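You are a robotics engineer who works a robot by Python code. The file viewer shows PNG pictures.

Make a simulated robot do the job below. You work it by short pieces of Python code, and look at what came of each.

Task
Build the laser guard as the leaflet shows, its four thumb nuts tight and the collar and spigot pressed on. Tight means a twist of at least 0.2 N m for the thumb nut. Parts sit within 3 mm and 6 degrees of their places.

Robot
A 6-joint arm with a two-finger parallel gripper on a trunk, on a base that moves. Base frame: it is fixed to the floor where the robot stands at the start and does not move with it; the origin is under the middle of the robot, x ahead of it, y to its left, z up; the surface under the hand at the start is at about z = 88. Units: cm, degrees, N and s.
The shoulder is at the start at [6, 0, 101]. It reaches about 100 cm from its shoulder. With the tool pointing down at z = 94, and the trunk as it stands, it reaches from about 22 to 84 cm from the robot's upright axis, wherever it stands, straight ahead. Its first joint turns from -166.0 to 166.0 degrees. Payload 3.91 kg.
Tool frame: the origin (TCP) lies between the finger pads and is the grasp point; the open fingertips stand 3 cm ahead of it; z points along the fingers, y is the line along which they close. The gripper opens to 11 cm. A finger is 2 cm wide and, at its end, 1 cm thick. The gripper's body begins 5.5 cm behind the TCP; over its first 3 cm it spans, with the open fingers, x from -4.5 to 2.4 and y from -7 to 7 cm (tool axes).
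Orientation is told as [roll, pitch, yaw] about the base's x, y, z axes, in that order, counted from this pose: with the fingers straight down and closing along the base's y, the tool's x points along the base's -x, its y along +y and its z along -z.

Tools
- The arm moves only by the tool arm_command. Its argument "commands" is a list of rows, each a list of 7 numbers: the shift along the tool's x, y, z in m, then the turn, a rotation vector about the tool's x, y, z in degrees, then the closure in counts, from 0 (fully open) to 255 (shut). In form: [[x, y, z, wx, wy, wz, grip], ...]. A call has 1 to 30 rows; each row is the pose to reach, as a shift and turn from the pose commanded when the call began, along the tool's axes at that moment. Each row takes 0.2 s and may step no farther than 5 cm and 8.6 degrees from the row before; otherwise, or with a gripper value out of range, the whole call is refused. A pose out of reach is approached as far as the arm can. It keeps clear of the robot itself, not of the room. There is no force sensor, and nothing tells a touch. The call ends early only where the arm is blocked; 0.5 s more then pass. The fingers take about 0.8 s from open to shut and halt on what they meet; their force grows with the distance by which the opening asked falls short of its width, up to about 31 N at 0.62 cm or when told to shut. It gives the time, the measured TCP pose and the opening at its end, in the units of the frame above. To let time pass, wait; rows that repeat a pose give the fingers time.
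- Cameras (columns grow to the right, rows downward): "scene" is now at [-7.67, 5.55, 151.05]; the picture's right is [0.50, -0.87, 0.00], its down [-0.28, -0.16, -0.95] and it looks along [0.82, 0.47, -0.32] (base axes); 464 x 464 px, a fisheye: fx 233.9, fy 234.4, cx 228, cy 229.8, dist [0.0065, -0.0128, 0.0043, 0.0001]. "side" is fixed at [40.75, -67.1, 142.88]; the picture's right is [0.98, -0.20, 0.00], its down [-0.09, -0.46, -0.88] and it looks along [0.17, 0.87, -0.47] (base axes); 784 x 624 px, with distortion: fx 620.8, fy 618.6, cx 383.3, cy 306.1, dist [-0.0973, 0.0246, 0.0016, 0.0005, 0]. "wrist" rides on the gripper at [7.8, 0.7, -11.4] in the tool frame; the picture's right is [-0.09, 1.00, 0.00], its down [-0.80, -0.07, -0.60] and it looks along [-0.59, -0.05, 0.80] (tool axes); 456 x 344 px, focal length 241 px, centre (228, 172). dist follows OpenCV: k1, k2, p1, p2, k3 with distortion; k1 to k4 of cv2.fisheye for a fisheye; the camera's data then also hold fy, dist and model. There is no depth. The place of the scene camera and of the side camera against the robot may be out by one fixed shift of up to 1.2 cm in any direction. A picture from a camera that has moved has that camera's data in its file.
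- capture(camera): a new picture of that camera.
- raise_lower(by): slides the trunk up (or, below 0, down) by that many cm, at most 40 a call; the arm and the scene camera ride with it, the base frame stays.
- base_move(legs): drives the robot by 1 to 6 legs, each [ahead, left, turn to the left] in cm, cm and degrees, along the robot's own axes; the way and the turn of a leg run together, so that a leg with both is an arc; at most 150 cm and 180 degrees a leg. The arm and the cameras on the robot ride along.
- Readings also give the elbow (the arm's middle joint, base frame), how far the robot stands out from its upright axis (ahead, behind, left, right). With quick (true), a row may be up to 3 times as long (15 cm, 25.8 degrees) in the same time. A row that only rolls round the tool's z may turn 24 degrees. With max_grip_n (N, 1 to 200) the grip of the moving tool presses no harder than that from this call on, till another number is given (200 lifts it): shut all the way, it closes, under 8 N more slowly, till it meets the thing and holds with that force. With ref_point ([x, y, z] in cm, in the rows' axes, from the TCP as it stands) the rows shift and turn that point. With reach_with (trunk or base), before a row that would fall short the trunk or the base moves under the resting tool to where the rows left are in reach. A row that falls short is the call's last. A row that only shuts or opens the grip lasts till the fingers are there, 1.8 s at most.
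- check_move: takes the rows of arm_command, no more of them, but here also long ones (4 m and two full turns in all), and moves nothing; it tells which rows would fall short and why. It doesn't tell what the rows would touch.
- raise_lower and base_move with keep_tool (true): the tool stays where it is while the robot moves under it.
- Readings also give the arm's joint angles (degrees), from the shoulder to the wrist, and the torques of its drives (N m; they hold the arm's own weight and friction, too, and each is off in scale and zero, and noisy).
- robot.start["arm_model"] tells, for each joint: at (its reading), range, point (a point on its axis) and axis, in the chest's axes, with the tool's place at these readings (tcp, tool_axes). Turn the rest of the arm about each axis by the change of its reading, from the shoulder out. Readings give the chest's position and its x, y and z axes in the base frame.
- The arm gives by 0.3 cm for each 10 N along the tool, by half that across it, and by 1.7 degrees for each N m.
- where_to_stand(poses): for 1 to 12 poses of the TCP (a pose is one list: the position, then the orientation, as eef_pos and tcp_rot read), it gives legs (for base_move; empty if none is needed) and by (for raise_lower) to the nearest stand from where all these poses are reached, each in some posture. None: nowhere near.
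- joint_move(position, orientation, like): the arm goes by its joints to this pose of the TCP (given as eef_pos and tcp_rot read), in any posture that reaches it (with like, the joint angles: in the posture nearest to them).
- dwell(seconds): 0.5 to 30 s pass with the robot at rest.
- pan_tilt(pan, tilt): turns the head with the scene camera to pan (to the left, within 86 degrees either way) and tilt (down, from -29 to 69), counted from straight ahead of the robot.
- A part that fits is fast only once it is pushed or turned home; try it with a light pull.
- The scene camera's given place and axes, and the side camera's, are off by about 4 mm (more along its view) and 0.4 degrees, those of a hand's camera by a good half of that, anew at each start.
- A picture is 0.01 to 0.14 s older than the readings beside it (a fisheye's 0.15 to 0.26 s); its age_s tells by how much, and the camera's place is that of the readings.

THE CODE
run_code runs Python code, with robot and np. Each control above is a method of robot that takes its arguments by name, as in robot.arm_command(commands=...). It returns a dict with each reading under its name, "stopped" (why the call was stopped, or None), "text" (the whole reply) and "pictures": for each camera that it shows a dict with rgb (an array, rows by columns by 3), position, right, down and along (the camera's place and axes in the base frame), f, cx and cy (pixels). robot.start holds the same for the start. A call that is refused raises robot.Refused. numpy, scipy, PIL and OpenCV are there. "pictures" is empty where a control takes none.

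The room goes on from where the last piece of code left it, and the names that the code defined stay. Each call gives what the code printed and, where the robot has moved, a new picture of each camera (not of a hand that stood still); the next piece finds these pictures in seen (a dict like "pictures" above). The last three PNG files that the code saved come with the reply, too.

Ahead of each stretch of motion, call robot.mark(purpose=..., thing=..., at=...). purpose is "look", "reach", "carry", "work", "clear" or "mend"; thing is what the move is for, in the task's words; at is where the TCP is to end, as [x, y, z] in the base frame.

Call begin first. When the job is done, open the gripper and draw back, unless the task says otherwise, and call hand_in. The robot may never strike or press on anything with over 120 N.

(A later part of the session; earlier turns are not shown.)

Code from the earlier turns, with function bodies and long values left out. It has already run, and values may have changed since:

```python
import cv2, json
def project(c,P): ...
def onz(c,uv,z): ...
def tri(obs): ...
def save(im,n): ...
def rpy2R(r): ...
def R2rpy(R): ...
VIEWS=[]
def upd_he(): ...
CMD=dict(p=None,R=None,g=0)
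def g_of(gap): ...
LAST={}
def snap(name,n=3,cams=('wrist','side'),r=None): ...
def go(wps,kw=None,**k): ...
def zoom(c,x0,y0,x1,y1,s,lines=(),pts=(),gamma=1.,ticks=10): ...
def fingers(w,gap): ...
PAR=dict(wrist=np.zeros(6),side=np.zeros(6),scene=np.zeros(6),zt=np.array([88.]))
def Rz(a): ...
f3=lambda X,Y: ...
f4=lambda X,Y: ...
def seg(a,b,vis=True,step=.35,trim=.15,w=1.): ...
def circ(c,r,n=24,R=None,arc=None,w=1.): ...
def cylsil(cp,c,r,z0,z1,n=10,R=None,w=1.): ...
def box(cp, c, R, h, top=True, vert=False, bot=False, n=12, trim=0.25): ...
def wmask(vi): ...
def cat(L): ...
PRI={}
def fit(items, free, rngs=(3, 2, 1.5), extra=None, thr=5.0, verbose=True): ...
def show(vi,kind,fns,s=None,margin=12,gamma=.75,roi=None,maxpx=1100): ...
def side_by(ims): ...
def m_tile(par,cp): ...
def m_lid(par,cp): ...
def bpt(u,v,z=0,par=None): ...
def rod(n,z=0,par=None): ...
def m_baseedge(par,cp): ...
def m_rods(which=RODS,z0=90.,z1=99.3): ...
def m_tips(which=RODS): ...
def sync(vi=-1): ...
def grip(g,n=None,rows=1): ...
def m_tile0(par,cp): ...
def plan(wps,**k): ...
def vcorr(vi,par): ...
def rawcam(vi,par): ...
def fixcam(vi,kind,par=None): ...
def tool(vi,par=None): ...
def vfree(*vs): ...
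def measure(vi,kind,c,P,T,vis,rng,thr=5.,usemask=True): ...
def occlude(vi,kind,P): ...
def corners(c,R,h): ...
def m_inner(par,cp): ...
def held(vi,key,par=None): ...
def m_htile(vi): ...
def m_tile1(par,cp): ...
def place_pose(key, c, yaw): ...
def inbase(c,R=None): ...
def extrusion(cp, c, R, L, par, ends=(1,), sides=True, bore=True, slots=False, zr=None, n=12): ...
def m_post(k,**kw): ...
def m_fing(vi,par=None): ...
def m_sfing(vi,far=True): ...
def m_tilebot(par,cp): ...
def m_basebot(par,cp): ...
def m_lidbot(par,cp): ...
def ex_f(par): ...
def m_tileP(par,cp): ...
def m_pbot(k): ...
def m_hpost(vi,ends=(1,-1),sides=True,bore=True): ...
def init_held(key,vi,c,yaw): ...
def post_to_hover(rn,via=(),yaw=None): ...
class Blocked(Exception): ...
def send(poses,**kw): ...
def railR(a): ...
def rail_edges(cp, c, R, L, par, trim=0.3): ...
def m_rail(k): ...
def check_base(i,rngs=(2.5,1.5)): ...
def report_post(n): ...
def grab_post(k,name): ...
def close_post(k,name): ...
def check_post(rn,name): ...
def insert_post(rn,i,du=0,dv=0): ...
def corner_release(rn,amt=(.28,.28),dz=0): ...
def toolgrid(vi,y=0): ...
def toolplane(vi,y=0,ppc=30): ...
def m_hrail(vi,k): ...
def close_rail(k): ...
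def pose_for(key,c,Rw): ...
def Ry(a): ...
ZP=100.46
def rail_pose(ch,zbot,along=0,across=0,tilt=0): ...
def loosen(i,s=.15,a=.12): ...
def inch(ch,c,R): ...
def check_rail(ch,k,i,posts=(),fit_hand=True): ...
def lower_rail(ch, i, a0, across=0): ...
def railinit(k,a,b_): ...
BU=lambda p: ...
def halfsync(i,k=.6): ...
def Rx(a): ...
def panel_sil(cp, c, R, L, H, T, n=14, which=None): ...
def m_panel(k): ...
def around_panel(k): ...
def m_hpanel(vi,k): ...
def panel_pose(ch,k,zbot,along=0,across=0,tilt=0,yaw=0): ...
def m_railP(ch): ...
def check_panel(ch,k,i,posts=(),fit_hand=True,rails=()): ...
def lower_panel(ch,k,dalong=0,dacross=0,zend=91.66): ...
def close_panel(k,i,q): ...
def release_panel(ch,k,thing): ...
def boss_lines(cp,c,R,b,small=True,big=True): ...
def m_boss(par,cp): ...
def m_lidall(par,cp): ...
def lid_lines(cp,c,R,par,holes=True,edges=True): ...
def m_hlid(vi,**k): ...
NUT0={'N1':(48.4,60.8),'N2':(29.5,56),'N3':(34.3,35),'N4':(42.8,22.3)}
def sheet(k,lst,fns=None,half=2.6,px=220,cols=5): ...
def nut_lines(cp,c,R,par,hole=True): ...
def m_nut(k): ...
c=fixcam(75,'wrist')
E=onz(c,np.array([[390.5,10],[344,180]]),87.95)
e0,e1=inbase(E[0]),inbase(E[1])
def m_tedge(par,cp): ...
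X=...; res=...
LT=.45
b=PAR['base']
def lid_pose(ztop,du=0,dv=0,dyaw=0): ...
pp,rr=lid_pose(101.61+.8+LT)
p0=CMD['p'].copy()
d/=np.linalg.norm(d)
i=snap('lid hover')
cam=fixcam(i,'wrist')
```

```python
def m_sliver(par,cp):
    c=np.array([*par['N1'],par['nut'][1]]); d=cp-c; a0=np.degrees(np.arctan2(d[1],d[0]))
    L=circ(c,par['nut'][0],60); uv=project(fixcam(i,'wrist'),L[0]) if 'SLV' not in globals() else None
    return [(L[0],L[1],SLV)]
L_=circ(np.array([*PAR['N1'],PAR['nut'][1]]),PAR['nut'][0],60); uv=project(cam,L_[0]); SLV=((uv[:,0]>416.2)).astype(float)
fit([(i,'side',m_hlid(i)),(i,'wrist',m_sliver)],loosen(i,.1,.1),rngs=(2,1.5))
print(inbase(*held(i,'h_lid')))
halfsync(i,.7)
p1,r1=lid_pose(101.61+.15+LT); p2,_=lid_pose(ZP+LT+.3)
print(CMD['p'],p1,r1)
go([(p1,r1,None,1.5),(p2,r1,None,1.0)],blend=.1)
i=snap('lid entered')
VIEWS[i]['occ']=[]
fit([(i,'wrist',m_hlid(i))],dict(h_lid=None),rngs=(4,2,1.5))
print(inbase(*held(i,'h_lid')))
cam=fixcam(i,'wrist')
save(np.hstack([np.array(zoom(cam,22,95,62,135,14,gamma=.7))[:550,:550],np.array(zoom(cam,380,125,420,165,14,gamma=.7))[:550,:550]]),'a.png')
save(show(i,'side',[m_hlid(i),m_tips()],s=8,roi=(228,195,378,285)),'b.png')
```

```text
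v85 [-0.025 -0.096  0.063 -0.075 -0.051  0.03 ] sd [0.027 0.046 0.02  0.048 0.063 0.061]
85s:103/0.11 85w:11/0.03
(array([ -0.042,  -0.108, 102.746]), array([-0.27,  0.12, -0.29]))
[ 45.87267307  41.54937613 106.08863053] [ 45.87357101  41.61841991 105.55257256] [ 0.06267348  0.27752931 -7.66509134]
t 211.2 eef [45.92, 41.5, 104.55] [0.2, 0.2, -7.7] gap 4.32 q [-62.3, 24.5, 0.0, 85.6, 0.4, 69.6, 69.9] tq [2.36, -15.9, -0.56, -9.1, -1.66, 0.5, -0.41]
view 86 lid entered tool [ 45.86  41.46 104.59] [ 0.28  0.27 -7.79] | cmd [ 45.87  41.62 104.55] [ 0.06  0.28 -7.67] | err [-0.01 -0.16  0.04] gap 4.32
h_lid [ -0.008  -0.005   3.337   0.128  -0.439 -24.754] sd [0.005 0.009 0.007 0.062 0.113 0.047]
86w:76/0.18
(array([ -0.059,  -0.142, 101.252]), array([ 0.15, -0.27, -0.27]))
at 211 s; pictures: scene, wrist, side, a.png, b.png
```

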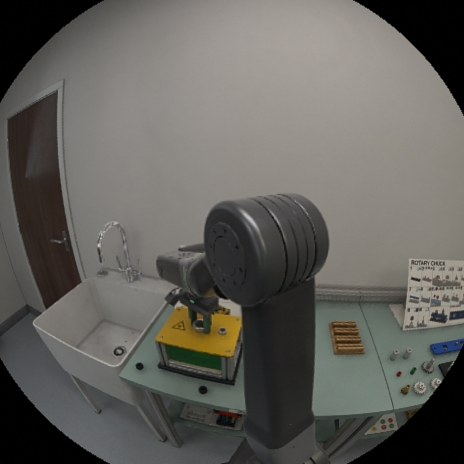

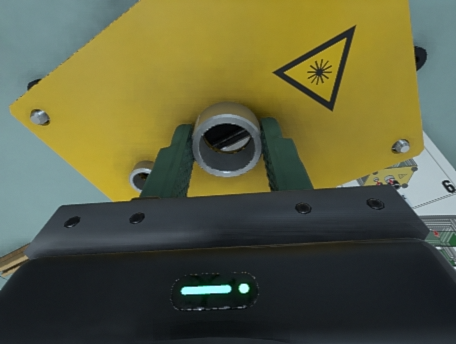

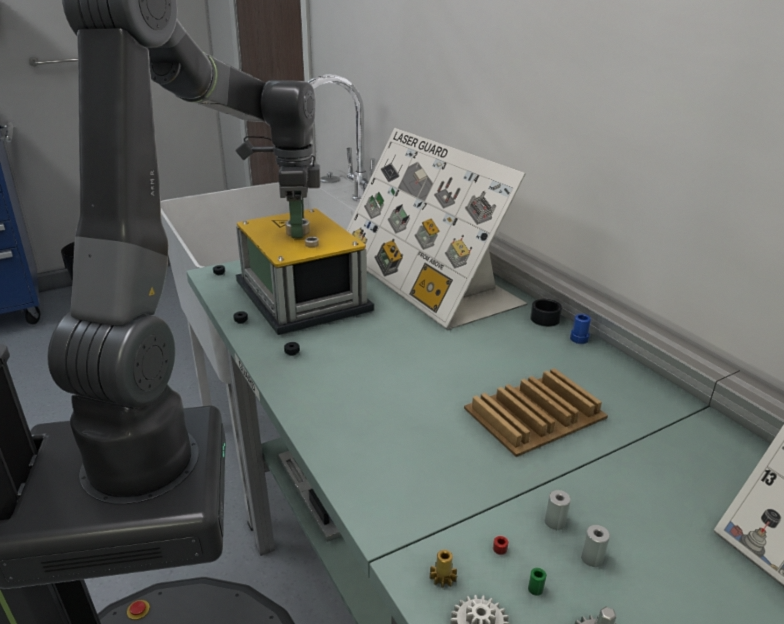

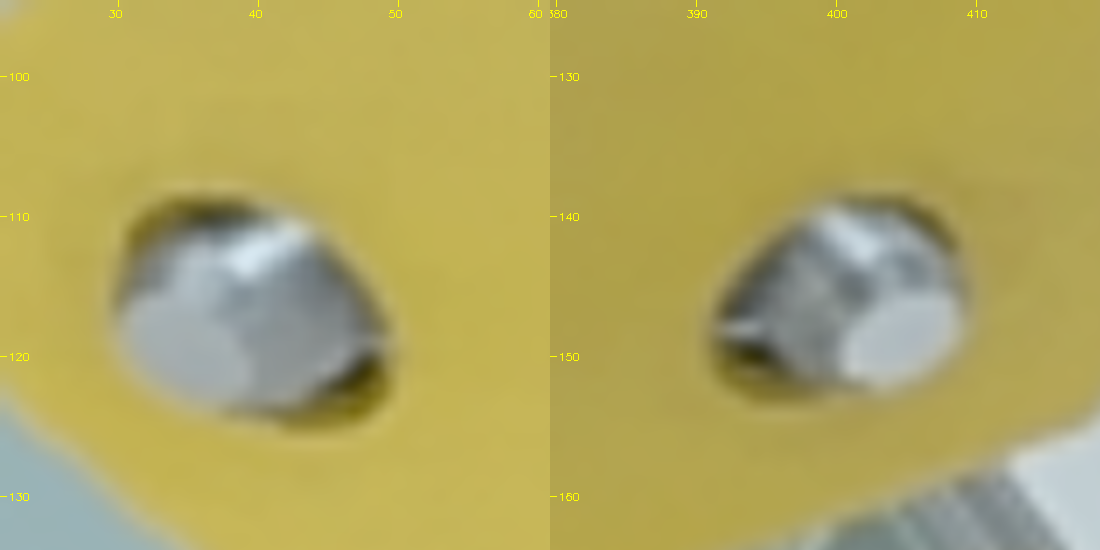

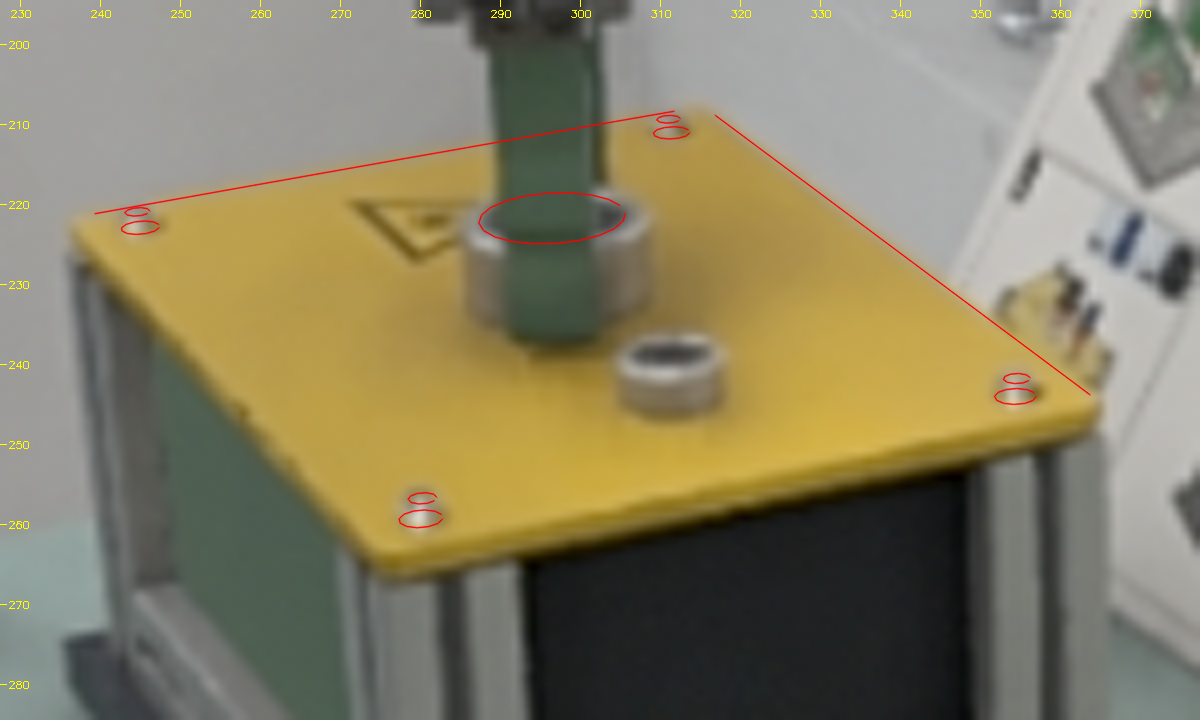

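```python
go([(CMD['p']+[0,0.03,-.55],None,None,1.2)],blend=.1)
i=snap('lid down',n=2); VIEWS[i]['occ']=[]
fit([(i,'wrist',m_hlid(i))],dict(h_lid=None),rngs=(4,2,1.5))
print(inbase(*held(i,'h_lid')))
```

```text
t 211.9 eef [45.86, 41.55, 104.28] [0.1, 0.2, -7.6] gap 4.32 q [-62.2, 24.9, 0.0, 85.6, 0.4, 69.5, 69.8] tq [3.64, -11.34, -0.61, -6.21, -1.26, 0.31, -0.38]
view 87 lid down tool [ 45.92  41.54 104.28] [ 0.12  0.31 -7.6 ] | cmd [ 45.87  41.65 104.  ] [ 0.06  0.28 -7.67] | err [ 0.05 -0.1   0.27] gap 4.32
h_lid [ -0.004  -0.005   3.332   0.2    -0.366 -24.687] sd [0.005 0.009 0.007 0.063 0.115 0.043]
87w:78/0.18
(array([  0.017,  -0.086, 100.943]), array([-0.04, -0.08, -0.15]))
at 212 s; pictures: scene, wrist, side
```

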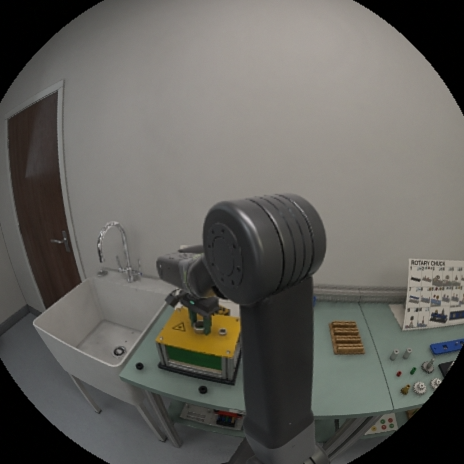

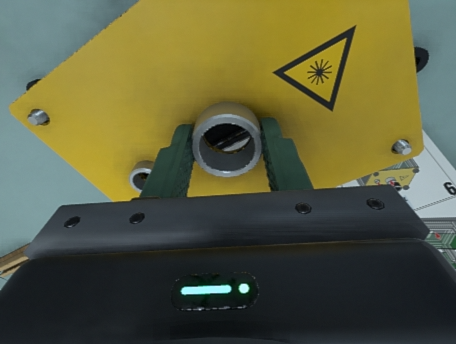

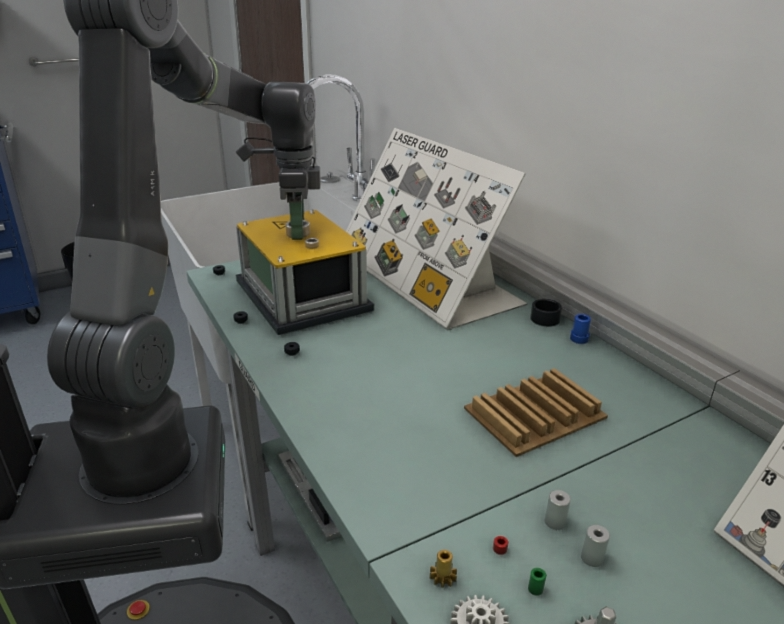

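```python
robot.mark(purpose='clear',thing='lid',at=list((CMD['p']+[0,0,4]).round(1)))
grip(g_of(5.6))
i=snap('lid released')
def hand_boxes(gap):
    B=[((-2.4,2.4),(-7,7),(-11.5,-5.5)),((-4.5,-2.4),(-3,3),(-11,-5.5)),((6.8,10.4),(-1.8,3.2),(-14.5,-10.8)),((-4.6,4.6),(-4.6,4.6),(-24,-13))]
    for s in(-1,1):
        B+=[((-1,1),tuple(sorted((s*gap/2,s*(gap/2+1)))),(1,3)),((-1,1),tuple(sorted((s*gap/2,s*(gap/2+2)))),(-5.5,1))]
    return B
def hand_lines(p,R,gap):
    L=[]
    for bx in hand_boxes(gap):
        for ax in range(3):
            a1,a2=[k for k in range(3) if k!=ax]
            for e1 in bx[a1]:
                for e2 in bx[a2]:
                    a=np.zeros((2,3)); a[:,a1]=e1; a[:,a2]=e2; a[:,ax]=bx[ax]; L.append(p+a@R.T)
    return L
ims=[]
for v in (83,77,81):
    p,R=tool(v); c=fixcam(v,'side'); u=project(c,p+[0,0,7])[0]
    ims.append(zoom(c,u[0]-85,u[1]-75,u[0]+85,u[1]+75,6,hand_lines(p,R,VIEWS[v].get('gap',2.3) if v!=83 else 5.9),gamma=.55))
for n,im in zip('abc',ims): save(im,n+'.png')
```

```text
t 212.7 eef [46.13, 41.57, 104.08] [0.0, 0.2, -7.6] gap 5.63 q [-62.2, 25.1, 0.0, 85.5, 0.3, 69.4, 69.9] tq [2.67, -10.74, -0.69, -5.0, -1.03, 0.4, -0.3]
view 88 lid released tool [ 46.09  41.66 104.03] [ 0.02  0.25 -7.55] | cmd [ 45.87  41.65 104.  ] [ 0.06  0.28 -7.67] | err [0.21 0.01 0.02] gap 5.63
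at 213 s; pictures: scene, wrist, side, a.png, b.png, c.png
```

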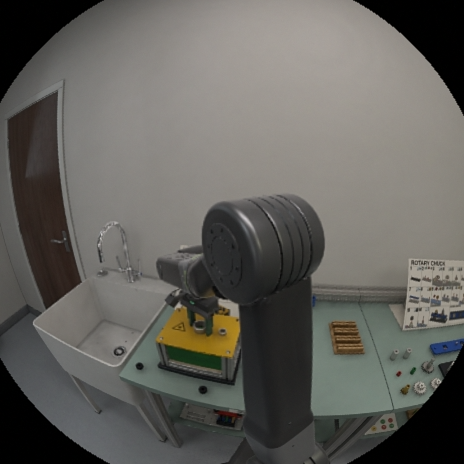

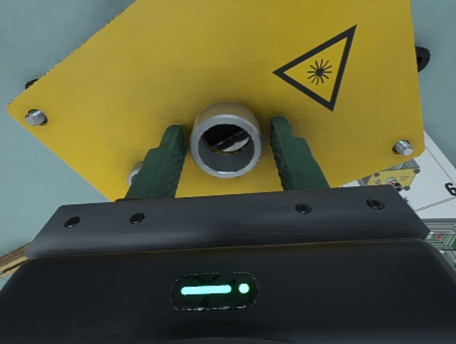

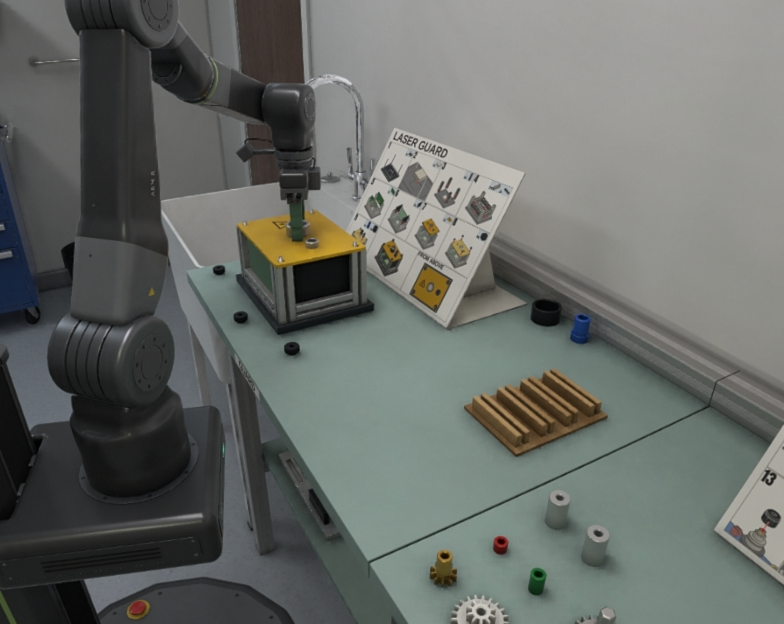

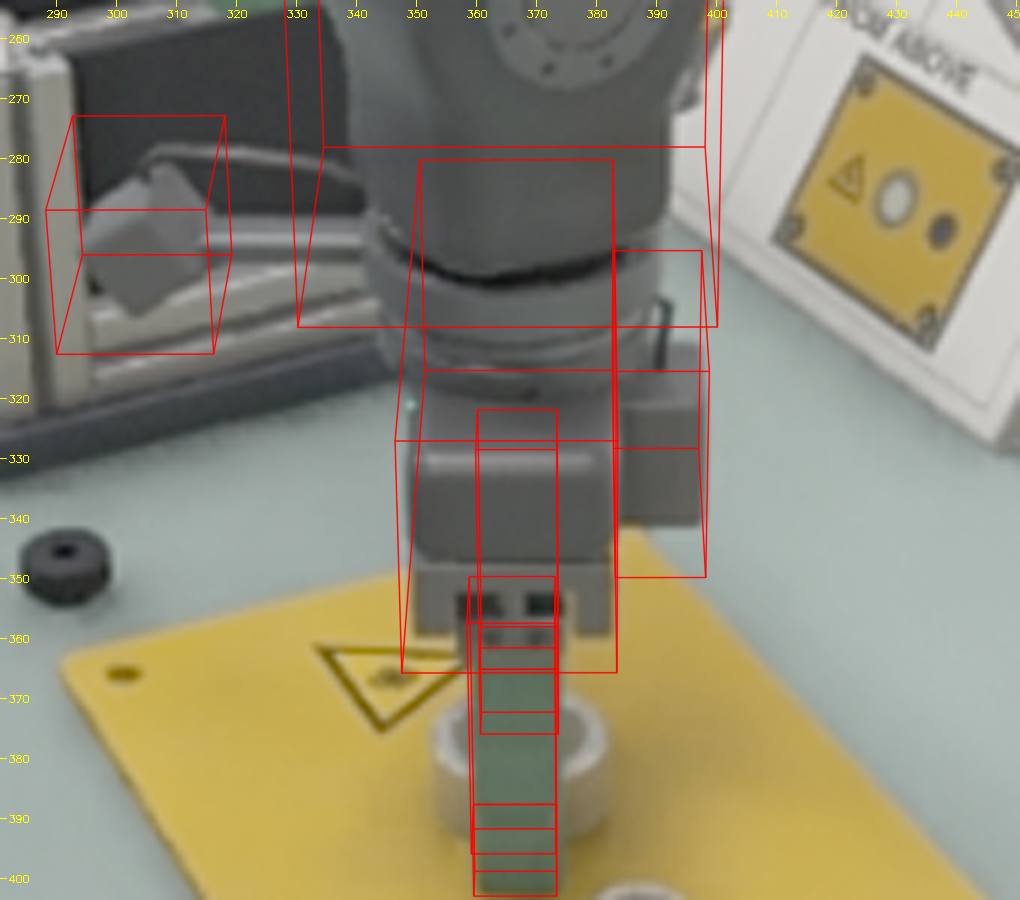

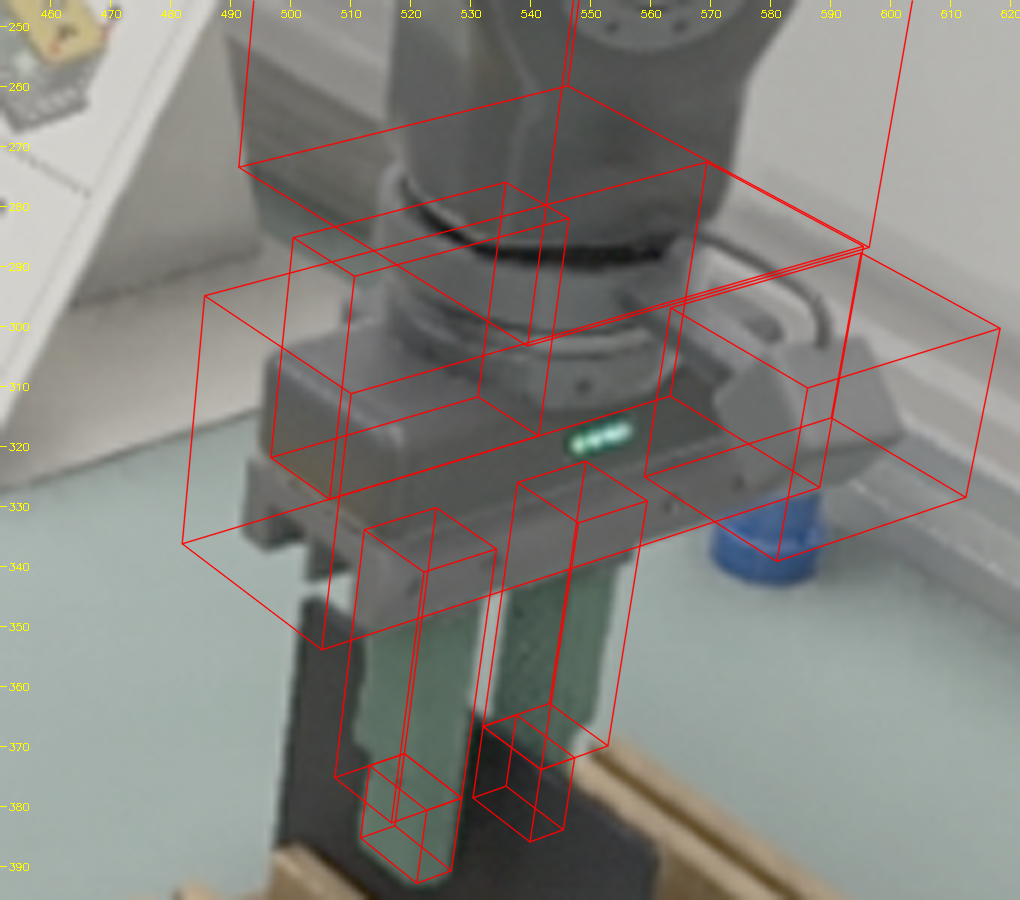

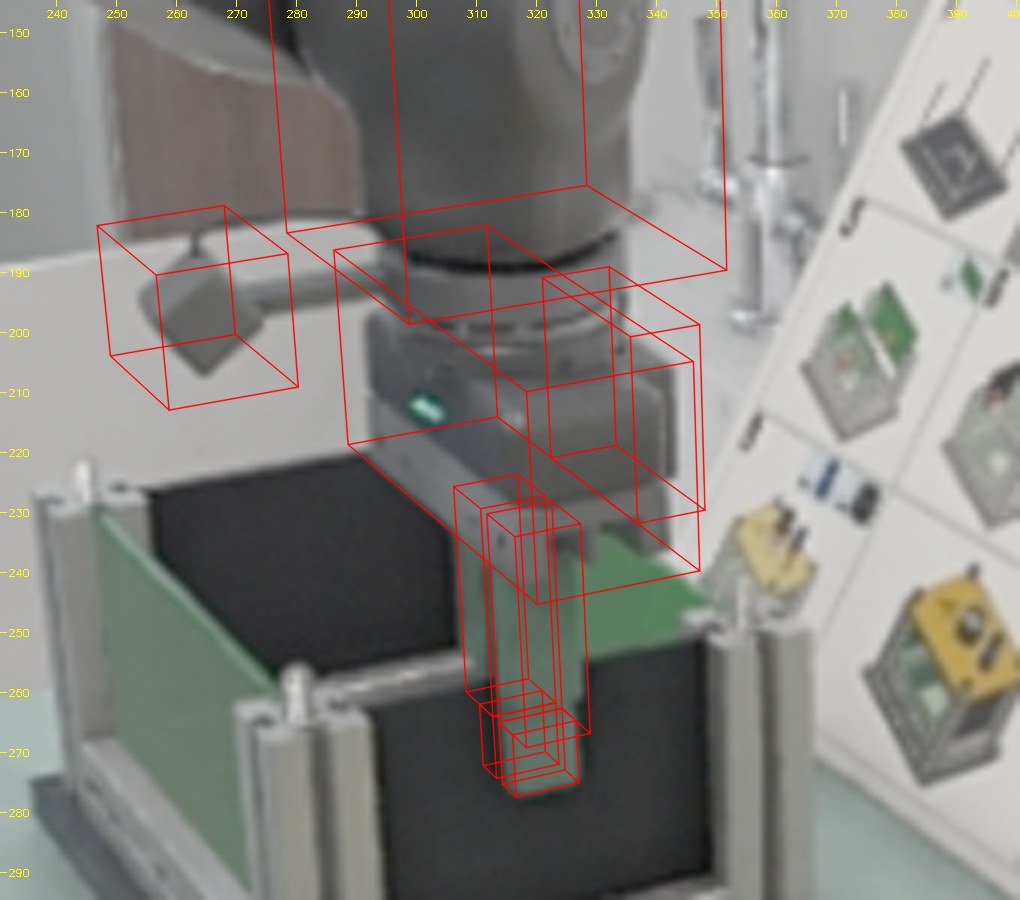

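```python
PAR['lidP']=np.array([45.87,41.6,17.15,100.93])
def m_lidP(par,cp):
    x,y,a,z=par['lidP']; return lid_lines(cp,np.array([x,y,z]),Rz(a),par,holes=False)
def m_bossP(big=True,small=True):
    def f(par,cp):
        x,y,a,z=par['lidP']; L=boss_lines(cp,np.array([x,y,z]),Rz(a),par['boss'],small=small,big=big); return L
    return f
def m_bossI(par,cp):
    x,y,a,z=par['lidP']; c=np.array([x,y,z]); R=Rz(a); b_=par['boss']
    return [circ(c+R@[b_[0],b_[1],b_[4]],b_[3],20),circ(c+R@[b_[5],b_[6],b_[9]],b_[8],14)]
PAR['tipr']=np.array([.27])
def m_tip(ns): return lambda par,cp:[circ(rod(n,par['base'][9],par),par['tipr'][0],12) for n in ns]
for v in (87,88): VIEWS[v]['occ']=[]
PRI['lidP']=(PAR['lidP'].copy(),np.array([.15,.15,.4,.05]))
fr=dict(lidP=None,tipr=None); fr.update(loosen(87,.1,.08)); fr.update(loosen(88,.1,.08))
fit([(v,'wrist',f) for v in (87,88) for f in (m_lidP,m_bossI,m_tip(['NR','FL']))]+[(88,'side',m_lidP)],fr,rngs=(3,2,1.2),thr=3)
print(inbase(np.r_[PAR['lidP'][:2],0]))
cam=fixcam(88,'wrist'); Ls=[l[0] for l in m_tip(['NR','FL'])(PAR,cam['position'])+m_lidP(PAR,cam['position'])]
save(np.hstack([np.array(zoom(cam,12,95,52,135,14,Ls,gamma=.7))[:550,:550],np.array(zoom(cam,388,125,428,165,14,Ls,gamma=.7))[:550,:550]]),'a.png')
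def hand_pts(gap):
    P=[]
    for bx in hand_boxes(gap):
        g=np.meshgrid(*[np.linspace(a,b_,max(2,int((b_-a)/.7)+1)) for a,b_ in bx]); P.append(np.stack([x.ravel() for x in g],1))
    return np.concatenate(P)
ONLID=[]
def clearance(p,R,gap):
    b=PAR['base']; Q=((p+hand_pts(gap)@R.T)-[b[0],b[1],0])@Rz(b[2]); out={}
    def bd(h,z): return np.linalg.norm(np.maximum(np.c_[np.abs(Q[:,0])-h[0],np.abs(Q[:,1])-h[1],Q[:,2]-z],0),axis=1).min()
    def cd(u,v,r,z): return np.linalg.norm(np.maximum(np.c_[np.hypot(Q[:,0]-u,Q[:,1]-v)-r,Q[:,2]-z],0),axis=1).min()
    out['guard']=bd((8.55,11.6),100.95); out['plate']=bd((9.45,12.5),89.8); out['boss']=min(cd(0,0,2.2,103.2),cd(0,-6.8,1.2,102.2))
    out['rods']=min(cd(s*7,t*10,1.26 if n in ONLID else .4,102.3 if n in ONLID else 101.65) for n,s,t in(('FL',1,1),('FR',1,-1),('NL',-1,1),('NR',-1,-1)))
    for k,(u,v,r,z) in globals().get('EXTRA',{}).items(): out[k]=cd(u,v,r,z)
    return out
def pathcheck(poses,gap,skip=0):
    C=[clearance(p,R,gap) for p,R,g in poses[skip:]]
    print(len(poses),'rows; least clearance',{k:(round(min(c[k] for c in C),2),skip+int(np.argmin([c[k] for c in C]))) for k in C[0]})
for k in NUT0: print(k,inbase(np.r_[PAR[k],0]))
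t=np.r_[PAR['N4'],91.35]; p0=CMD['p'].copy()
W=[(p0+[0,0,4.2],None,None,10),(t+[0,0,16],115,g_of(4.)),(t+[0,0,4],125,None,16),(t,125,None,6)]
pathcheck(plan(W,blend=2),4.,skip=3)
```

```text
lidP [ 45.936  41.607  17.163 100.844] sd [0.008 0.008 0.045 0.009]
tipr [0.264] sd [0.004]
v87 [ 0.036  0.055 -0.103 -0.038  0.072  0.121] sd [0.019 0.022 0.012 0.047 0.066 0.038]
v88 [-0.072 -0.008 -0.001 -0.034  0.062  0.055] sd [0.019 0.02  0.012 0.042 0.066 0.038]
87w:39/0.15 87w:18/0.27 87w:24/0.12 88w:39/0.13 88w:20/0.28 88w:24/0.18 88s:39/0.36
[ 0.058 -0.037  0.   ]
N1 [ 7.814 17.467  0.   ]
N2 [-11.413  18.381   0.   ]
N3 [-13.526  -3.995   0.   ]
N4 [ -9.221 -18.536   0.   ]
25 rows; least clearance {'guard': (np.float64(1.74), 22), 'plate': (np.float64(3.9), 24), 'boss': (np.float64(1.79), 5), 'rods': (np.float64(3.02), 22)}
at 213 s; pictures: a.png
```

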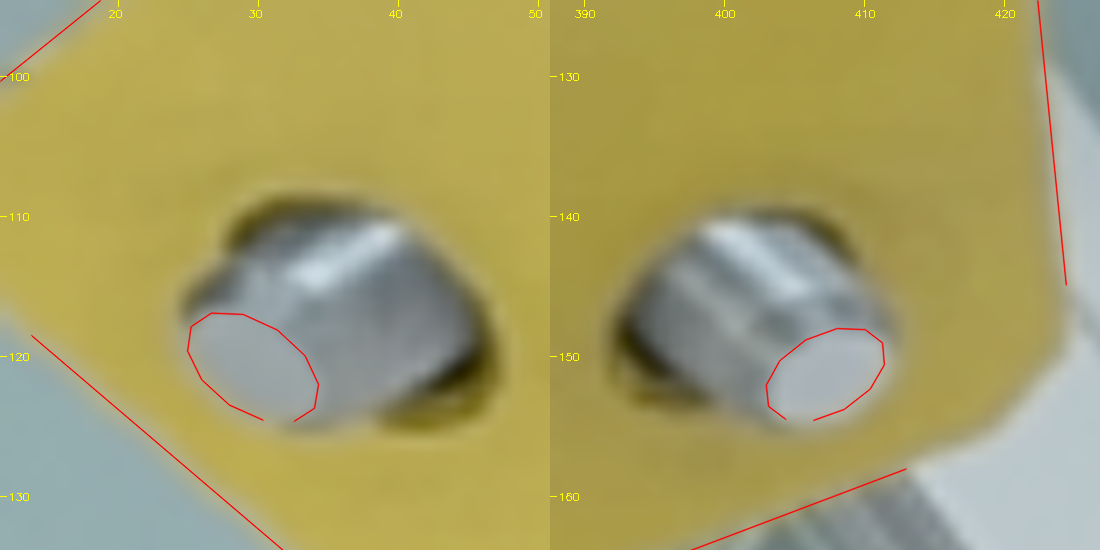

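```python
robot.mark(purpose='reach',thing='thumb nut',at=list(t.round(1)))
go(W,blend=2)
def around_nut(k):
    i=snap(k+' around',n=2); VIEWS[i]['occ']=[]
    PAR['tmp']=PAR[k].copy(); fit([(i,'wrist',m_nut('tmp'))],dict(tmp=None),rngs=(5,3,1.5),thr=4)
    q=(np.r_[PAR['tmp'],PAR['nut'][1]]-tool(i)[0])@tool(i)[1]; print('nut in the tool',q.round(2))
    save(show(i,'wrist',[m_nut('tmp')],roi=(165,85,295,185),s=7,gamma=.6),'a.png'); return i,q
i,q=around_nut('N4')
```

```text
t 218.2 eef [42.67, 21.3, 91.31] [0.1, -0.1, 124.8] gap 4.05 q [-48.9, 19.9, 0.0, 121.6, 0.0, 38.6, -75.8] tq [1.62, -6.96, -0.8, -2.33, -0.75, 0.58, -0.26]
view 89 N4 around tool [42.82 21.22 91.37] [  0.12  -0.02 124.77] | cmd [42.55 21.19 91.35] [  0.   0. 125.] | err [0.27 0.03 0.02] gap 4.05
tmp [42.639 21.112] sd [0.009 0.009]
89w:33/0.27
nut in the tool [-0.02  0.21  2.06]
at 218 s; pictures: scene, wrist, side, a.png
```

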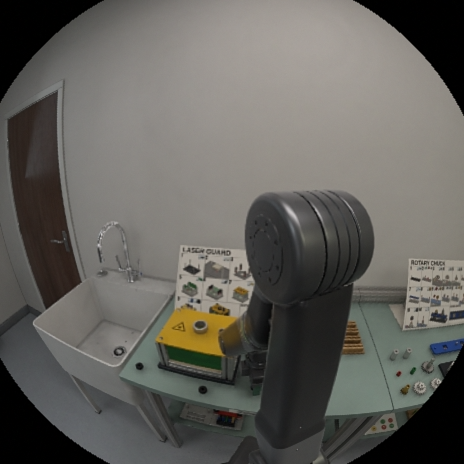

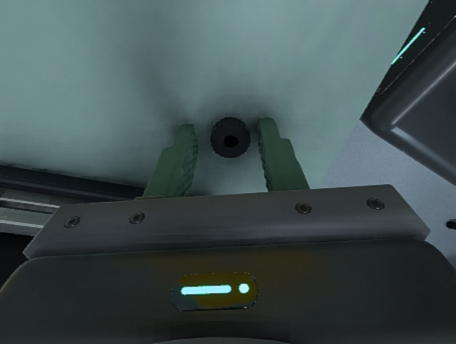

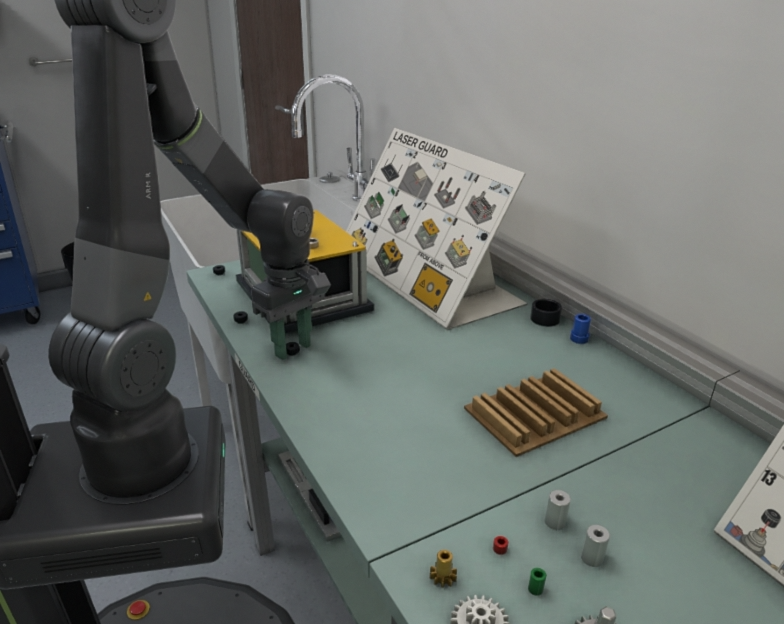

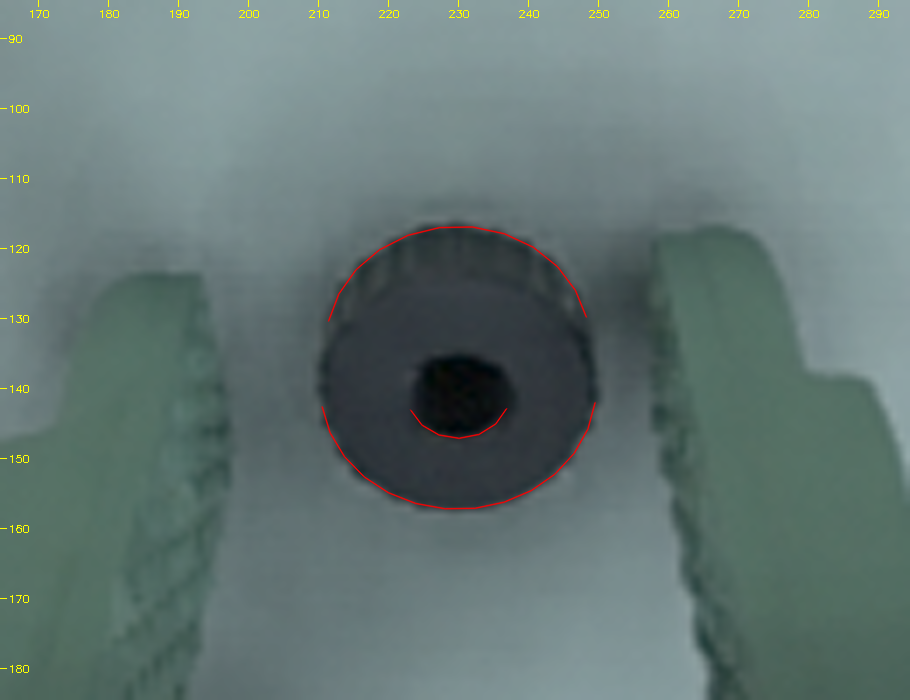

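```python
NH=1.35
def m_hnut(vi):
    def f(par,cp):
        c,R=held(vi,'h_nut',par); rn,zt,hh,rh=par['nut']; Rt=tool(vi,par)[1]
        a0=np.degrees(np.arctan2(*( (Rt[:,0]@R)[1::-1])))
        return [circ(c,rn,14,R,arc=(a0+120,a0+240)),circ(c-R[:,2]*hh,rn,12,R,arc=(a0-55,a0+55)),circ(c,rh,7,R,arc=(a0+110,a0+250),w=.6)]
    return f
def fit_hnut(i,verbose=True):
    m=VIEWS[i].get('mask'); 
    if m is None: m=wmask(i)
    m=m.copy(); cv2.circle(m,(227,137),24,1,-1); VIEWS[i]['mask']=m; VIEWS[i]['occ']=[]
    fit([(i,'wrist',m_hnut(i))],dict(h_nut=[0,1,2]),rngs=(3,2,1.5),thr=2,verbose=verbose)
def close_nut(k,i,q):
    grip(255); j=snap(k+' gripped',n=3)
    z=np.mean([tool(i)[0][2],tool(j)[0][2],VIEWS[i]['p'][2],VIEWS[j]['p'][2]])-PAR['nut'][1]
    PAR['h_nut']=np.array([q[0],0,z,0,0,0]); PRI['h_nut']=(PAR['h_nut'].copy(),np.array([.3,.03,.04,1,1,1]))
    fit_hnut(j); return j
def nut_pose(n,zbot,yaw,d=(0,0)):
    R=rpy2R([0,0,yaw]); return rod(n,zbot+NH)+[d[0],d[1],0]-R@PAR['h_nut'][:3]
j=close_nut('N4',i,q)
save(show(j,'wrist',[m_hnut(j)],roi=(165,85,295,185),s=7,gamma=.6),'a.png')
print(LAST['r']['finger_gap'])
Y0=208; pp=nut_pose('NR',101.61+.5,Y0); p0=CMD['p'].copy()
W=[(p0+[0,0,7],None,None,14),(np.r_[p0[:2],107.3],165,None),(pp+[0,0,1.8],Y0,None),(pp,Y0,None,4)]
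pathcheck(plan(W,blend=1.8),2.5)
if 2.3<LAST['r']['finger_gap']<2.7:
    robot.mark(purpose='carry',thing='thumb nut',at=list(pp.round(1)))
    go(W,blend=1.8)
    i=snap('N4 hover'); fit_hnut(i)
    save(show(i,'wrist',[m_hnut(i),m_lidP,m_bossI,m_tip(['NR'])],roi=(0,0,456,210),s=3,gamma=.6),'b.png')
```

```text
t 218.9 eef [42.77, 21.29, 91.26] [0.2, 0.0, 124.8] gap 2.47 q [-49.0, 20.0, 0.0, 121.6, 0.0, 38.5, -75.7] tq [2.05, -7.53, -0.78, -2.48, -0.7, 0.59, -0.33]
view 90 N4 gripped tool [42.75 21.4  91.26] [  0.11   0.09 124.8 ] | cmd [42.55 21.19 91.35] [  0.   0. 125.] | err [ 0.2   0.21 -0.09] gap 2.47
h_nut [ 0.066 -0.005  1.95   0.     0.     0.   ] sd [0.02  0.011 0.034]
90w:33/0.23
2.47
17 rows; least clearance {'guard': (np.float64(1.46), 16), 'plate': (np.float64(4.38), 0), 'boss': (np.float64(5.36), 16), 'rods': (np.float64(1.11), 16)}
t 222.9 eef [42.2, 29.95, 105.29] [0.1, 0.0, -152.1] gap 2.47 q [-59.0, 9.9, 0.0, 102.4, 0.1, 67.6, -148.9] tq [1.99, -6.68, -0.58, -6.87, -1.07, 0.58, -0.26]
view 91 N4 hover tool [ 42.15  29.85 105.35] [  -0.05   -0.03 -152.11] | cmd [ 42.11  29.94 105.41] [   0.    0. -152.] | err [ 0.04 -0.09 -0.06] gap 2.47
h_nut [ 0.065 -0.009  1.958  0.     0.     0.   ] sd [0.019 0.011 0.035]
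91w:32/0.19
at 223 s; pictures: scene, wrist, side, a.png, b.png
```

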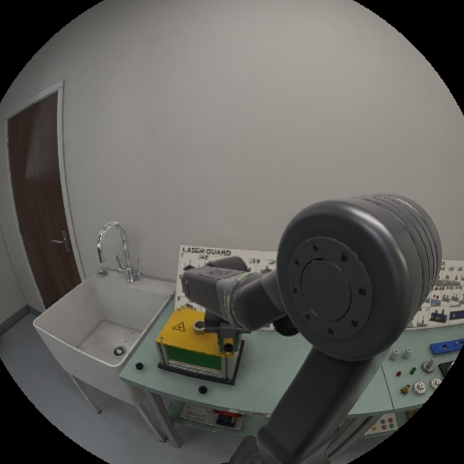

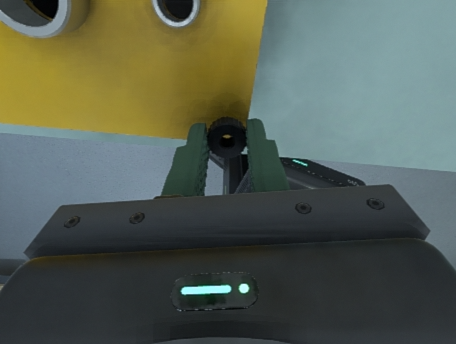

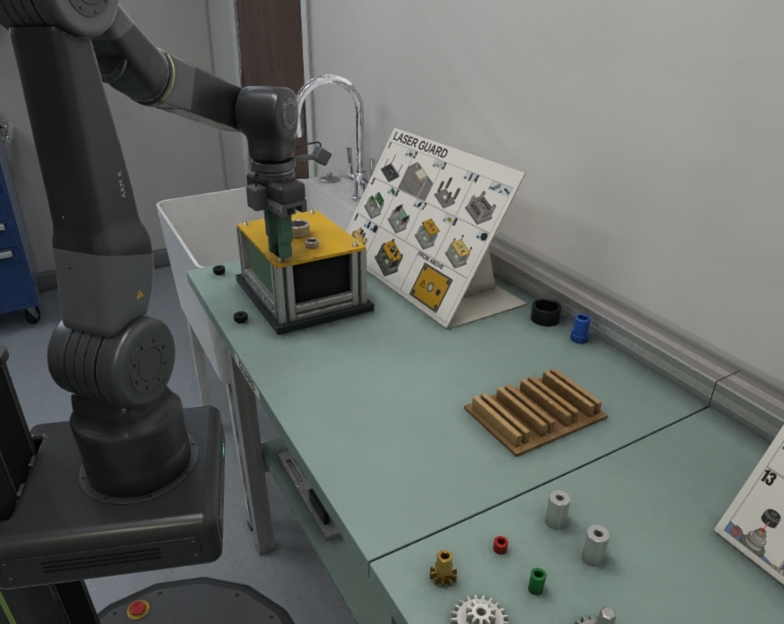

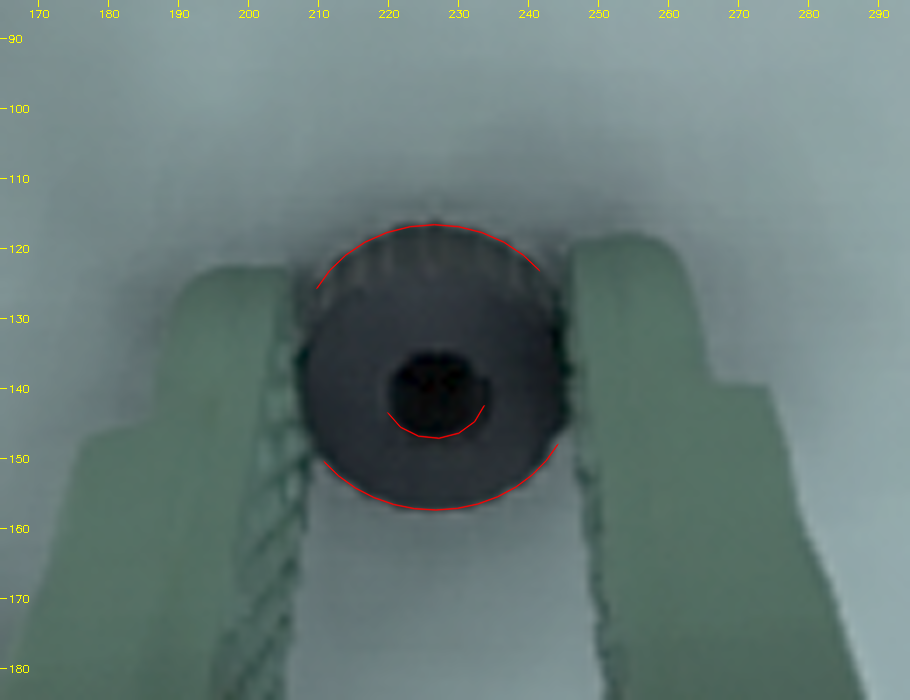

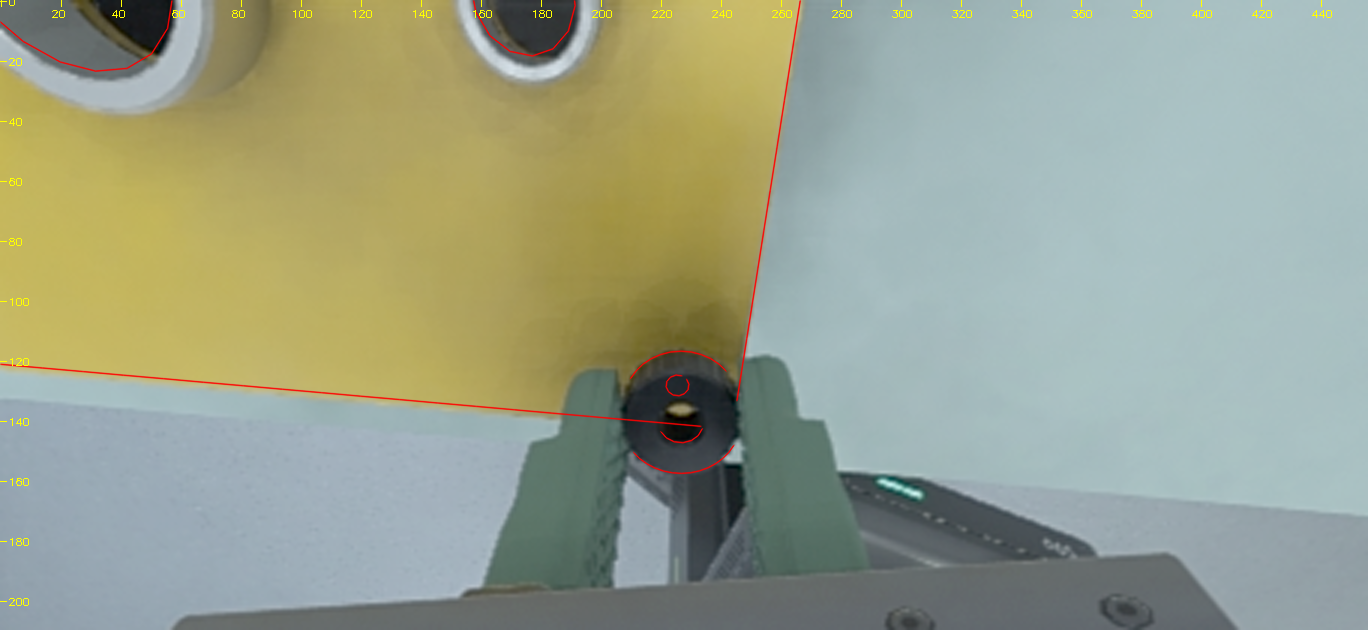

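```python
def azim(p): dx,dy=p[0]-19.1,p[1]-4.1; return np.degrees(np.arctan2(dy,dx)+np.arcsin(6.5/np.hypot(dx,dy)))
def check_nut(n,i,hand=True,pic=True,extra=()):
    if hand: fit_hnut(i,verbose=False)
    m0=VIEWS[i].get('mask'); VIEWS[i]['mask']=wmask(i).copy(); cv2.circle(VIEWS[i]['mask'],(227,137),25,0,-1); VIEWS[i]['occ']=[]
    fit([(i,'wrist',m_lidP),(i,'wrist',m_bossI)]+[(i,'wrist',f) for f in extra],loosen(i,.12,.08),rngs=(3,2,1.5),thr=3)
    c,R=held(i,'h_nut'); e=c-R[:,2]*NH-rod(n,0); print('h',PAR['h_nut'][:3].round(3),'nut bottom off the rod',e.round(3),'tilt',R2rpy(tool(i)[1])[:2].round(2))
    if pic: save(show(i,'wrist',[m_hnut(i),m_lidP,m_bossI,m_tip([n])]+list(extra),roi=(0,0,456,210),s=3,gamma=.6),'a.png')
    return e
e=check_nut('NR',i)
print(azim(tool(i)[0]))
for rows in ([[0,0,0,0,0,23,255]],[[0,0,0.0003,0,0,23,255]],[[0.0002,0.0001,0.0003,0,0,23,255]]):
    try: print(robot.check_move(commands=rows)['text'][:300])
    except Exception as ex: print('refused',ex)
print(robot.start['arm_model'])
```

```text
v91 [ 0.124  0.067 -0.016  0.009 -0.011  0.047] sd [0.021 0.024 0.022 0.076 0.07  0.066]
91w:20/0.14 91w:13/0.20
h [ 0.065 -0.009  1.958] nut bottom off the rod [  0.167  -0.02  102.027] tilt [-0.06 -0.02]
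58.87543016669777
every row is in reach
every row is in reach
every row is in reach
{'at': [-55.57, 52.73, 0.0, 22.41, 0.03, 104.81, 55.58], 'range': [[-164.0, 164.0], [-84.0, 118.0], [0.0, 0.0], [2.0, 152.0], [-164.0, 164.0], [-115.0, 115.0], [-172.0, 172.0]], 'point': [[5.92, -0.16, -17.98], [5.91, -0.2, 0.02], [11.7, 8.25, 7.85], [23.51, 25.47, 30.1], [30.53, 35.72, 28.25], [49.28, 51.54, 34.57], [49.28, 51.56, 27.57]], 'axis': [[0.0009, 0.002, -1.0], [-0.8249, 0.5653, 0.0003], [0.0, 0.0, 0.0], [-0.8249, 0.5653, 0.0003], [0.5462, 0.7968, 0.2585], [-0.8249, 0.5652, 0.0008], [0.001, 0.0029, -1.0]], 'slides': [False, False, False, False, False, False, False], 'tcp': [49.3, 51.6, 14.07], 'tool_axes': [[-1.0, 0.0, -0.001], [0.0, 1.0, 0.0029], [0.001, 0.0029, -1.0]]}
at 223 s; pictures: scene, wrist, side, a.png
```

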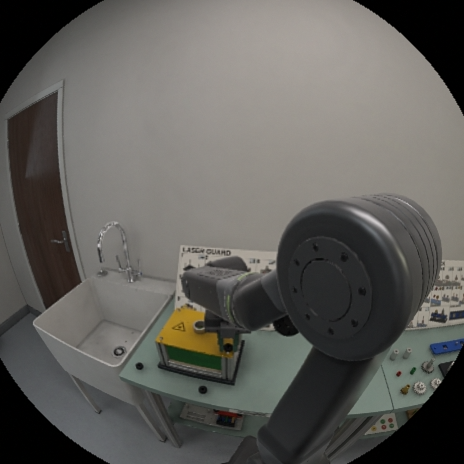

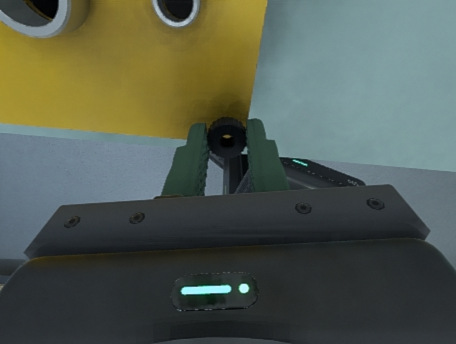

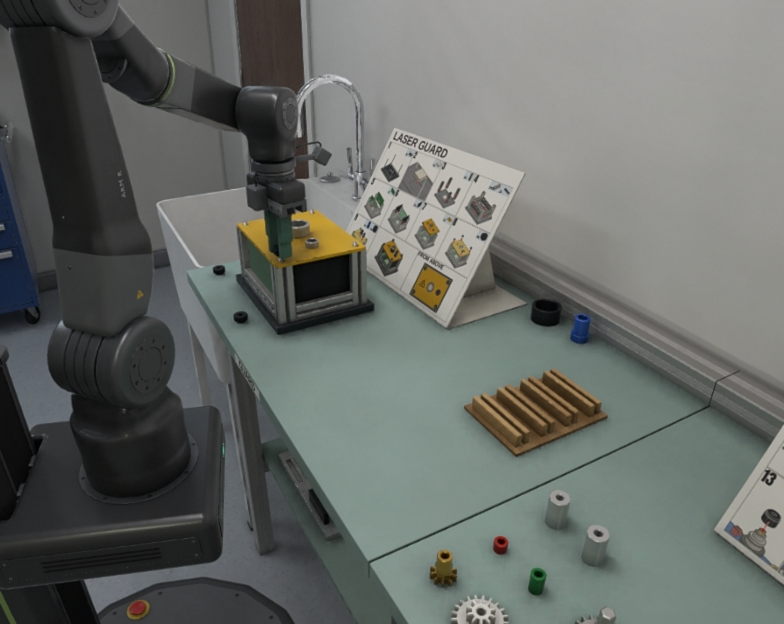

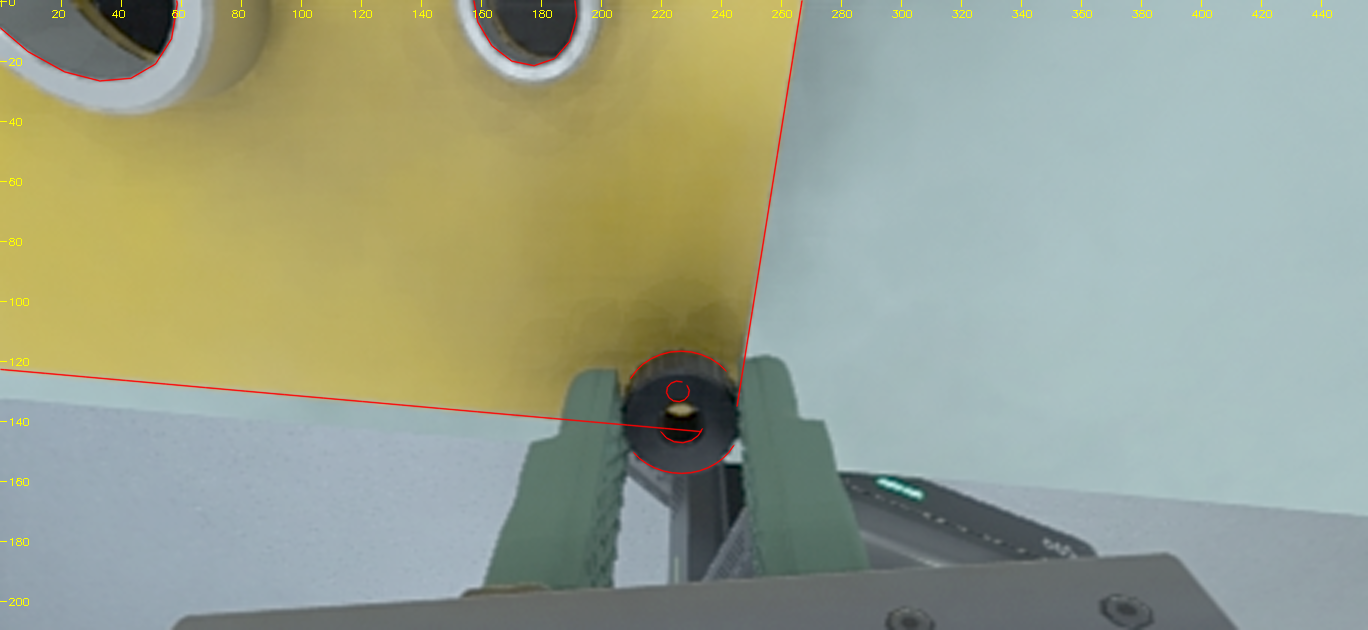

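```python
halfsync(i,.8)
go([(nut_pose('NR',101.8,216),216,None,1.5),(nut_pose('NR',101.25,224),224,None,1.)],blend=.1)
i=snap('N4 on rod'); e=check_nut('NR',i)
save(show(i,'side',[m_hnut(i),m_tip(['NR'])],s=14,roi=(255,235,305,280),gamma=.6),'b.png')
```

```text
t 230.5 eef [41.9, 29.82, 104.92] [0.0, 0.3, -136.5] gap 2.46 q [-59.2, 10.1, 0.0, 103.2, 0.0, 66.4, -164.1] tq [1.6, -4.93, -0.75, -2.96, -0.7, 0.82, -0.6]
view 92 N4 on rod tool [ 42.02  30.01 104.81] [  -0.04    0.33 -136.65] | cmd [ 42.12  29.92 104.56] [   0.    0. -136.] | err [-0.11  0.09  0.26] gap 2.46
v92 [ 0.125 -0.025  0.061 -0.009 -0.011 -0.   ] sd [0.023 0.024 0.031 0.076 0.077 0.069]
92w:22/0.09 92w:4/0.18
h [ 0.088 -0.006  1.961] nut bottom off the rod [  0.054   0.092 101.564] tilt [-0.03  0.33]
at 231 s; pictures: scene, wrist, side, a.png, b.png
```

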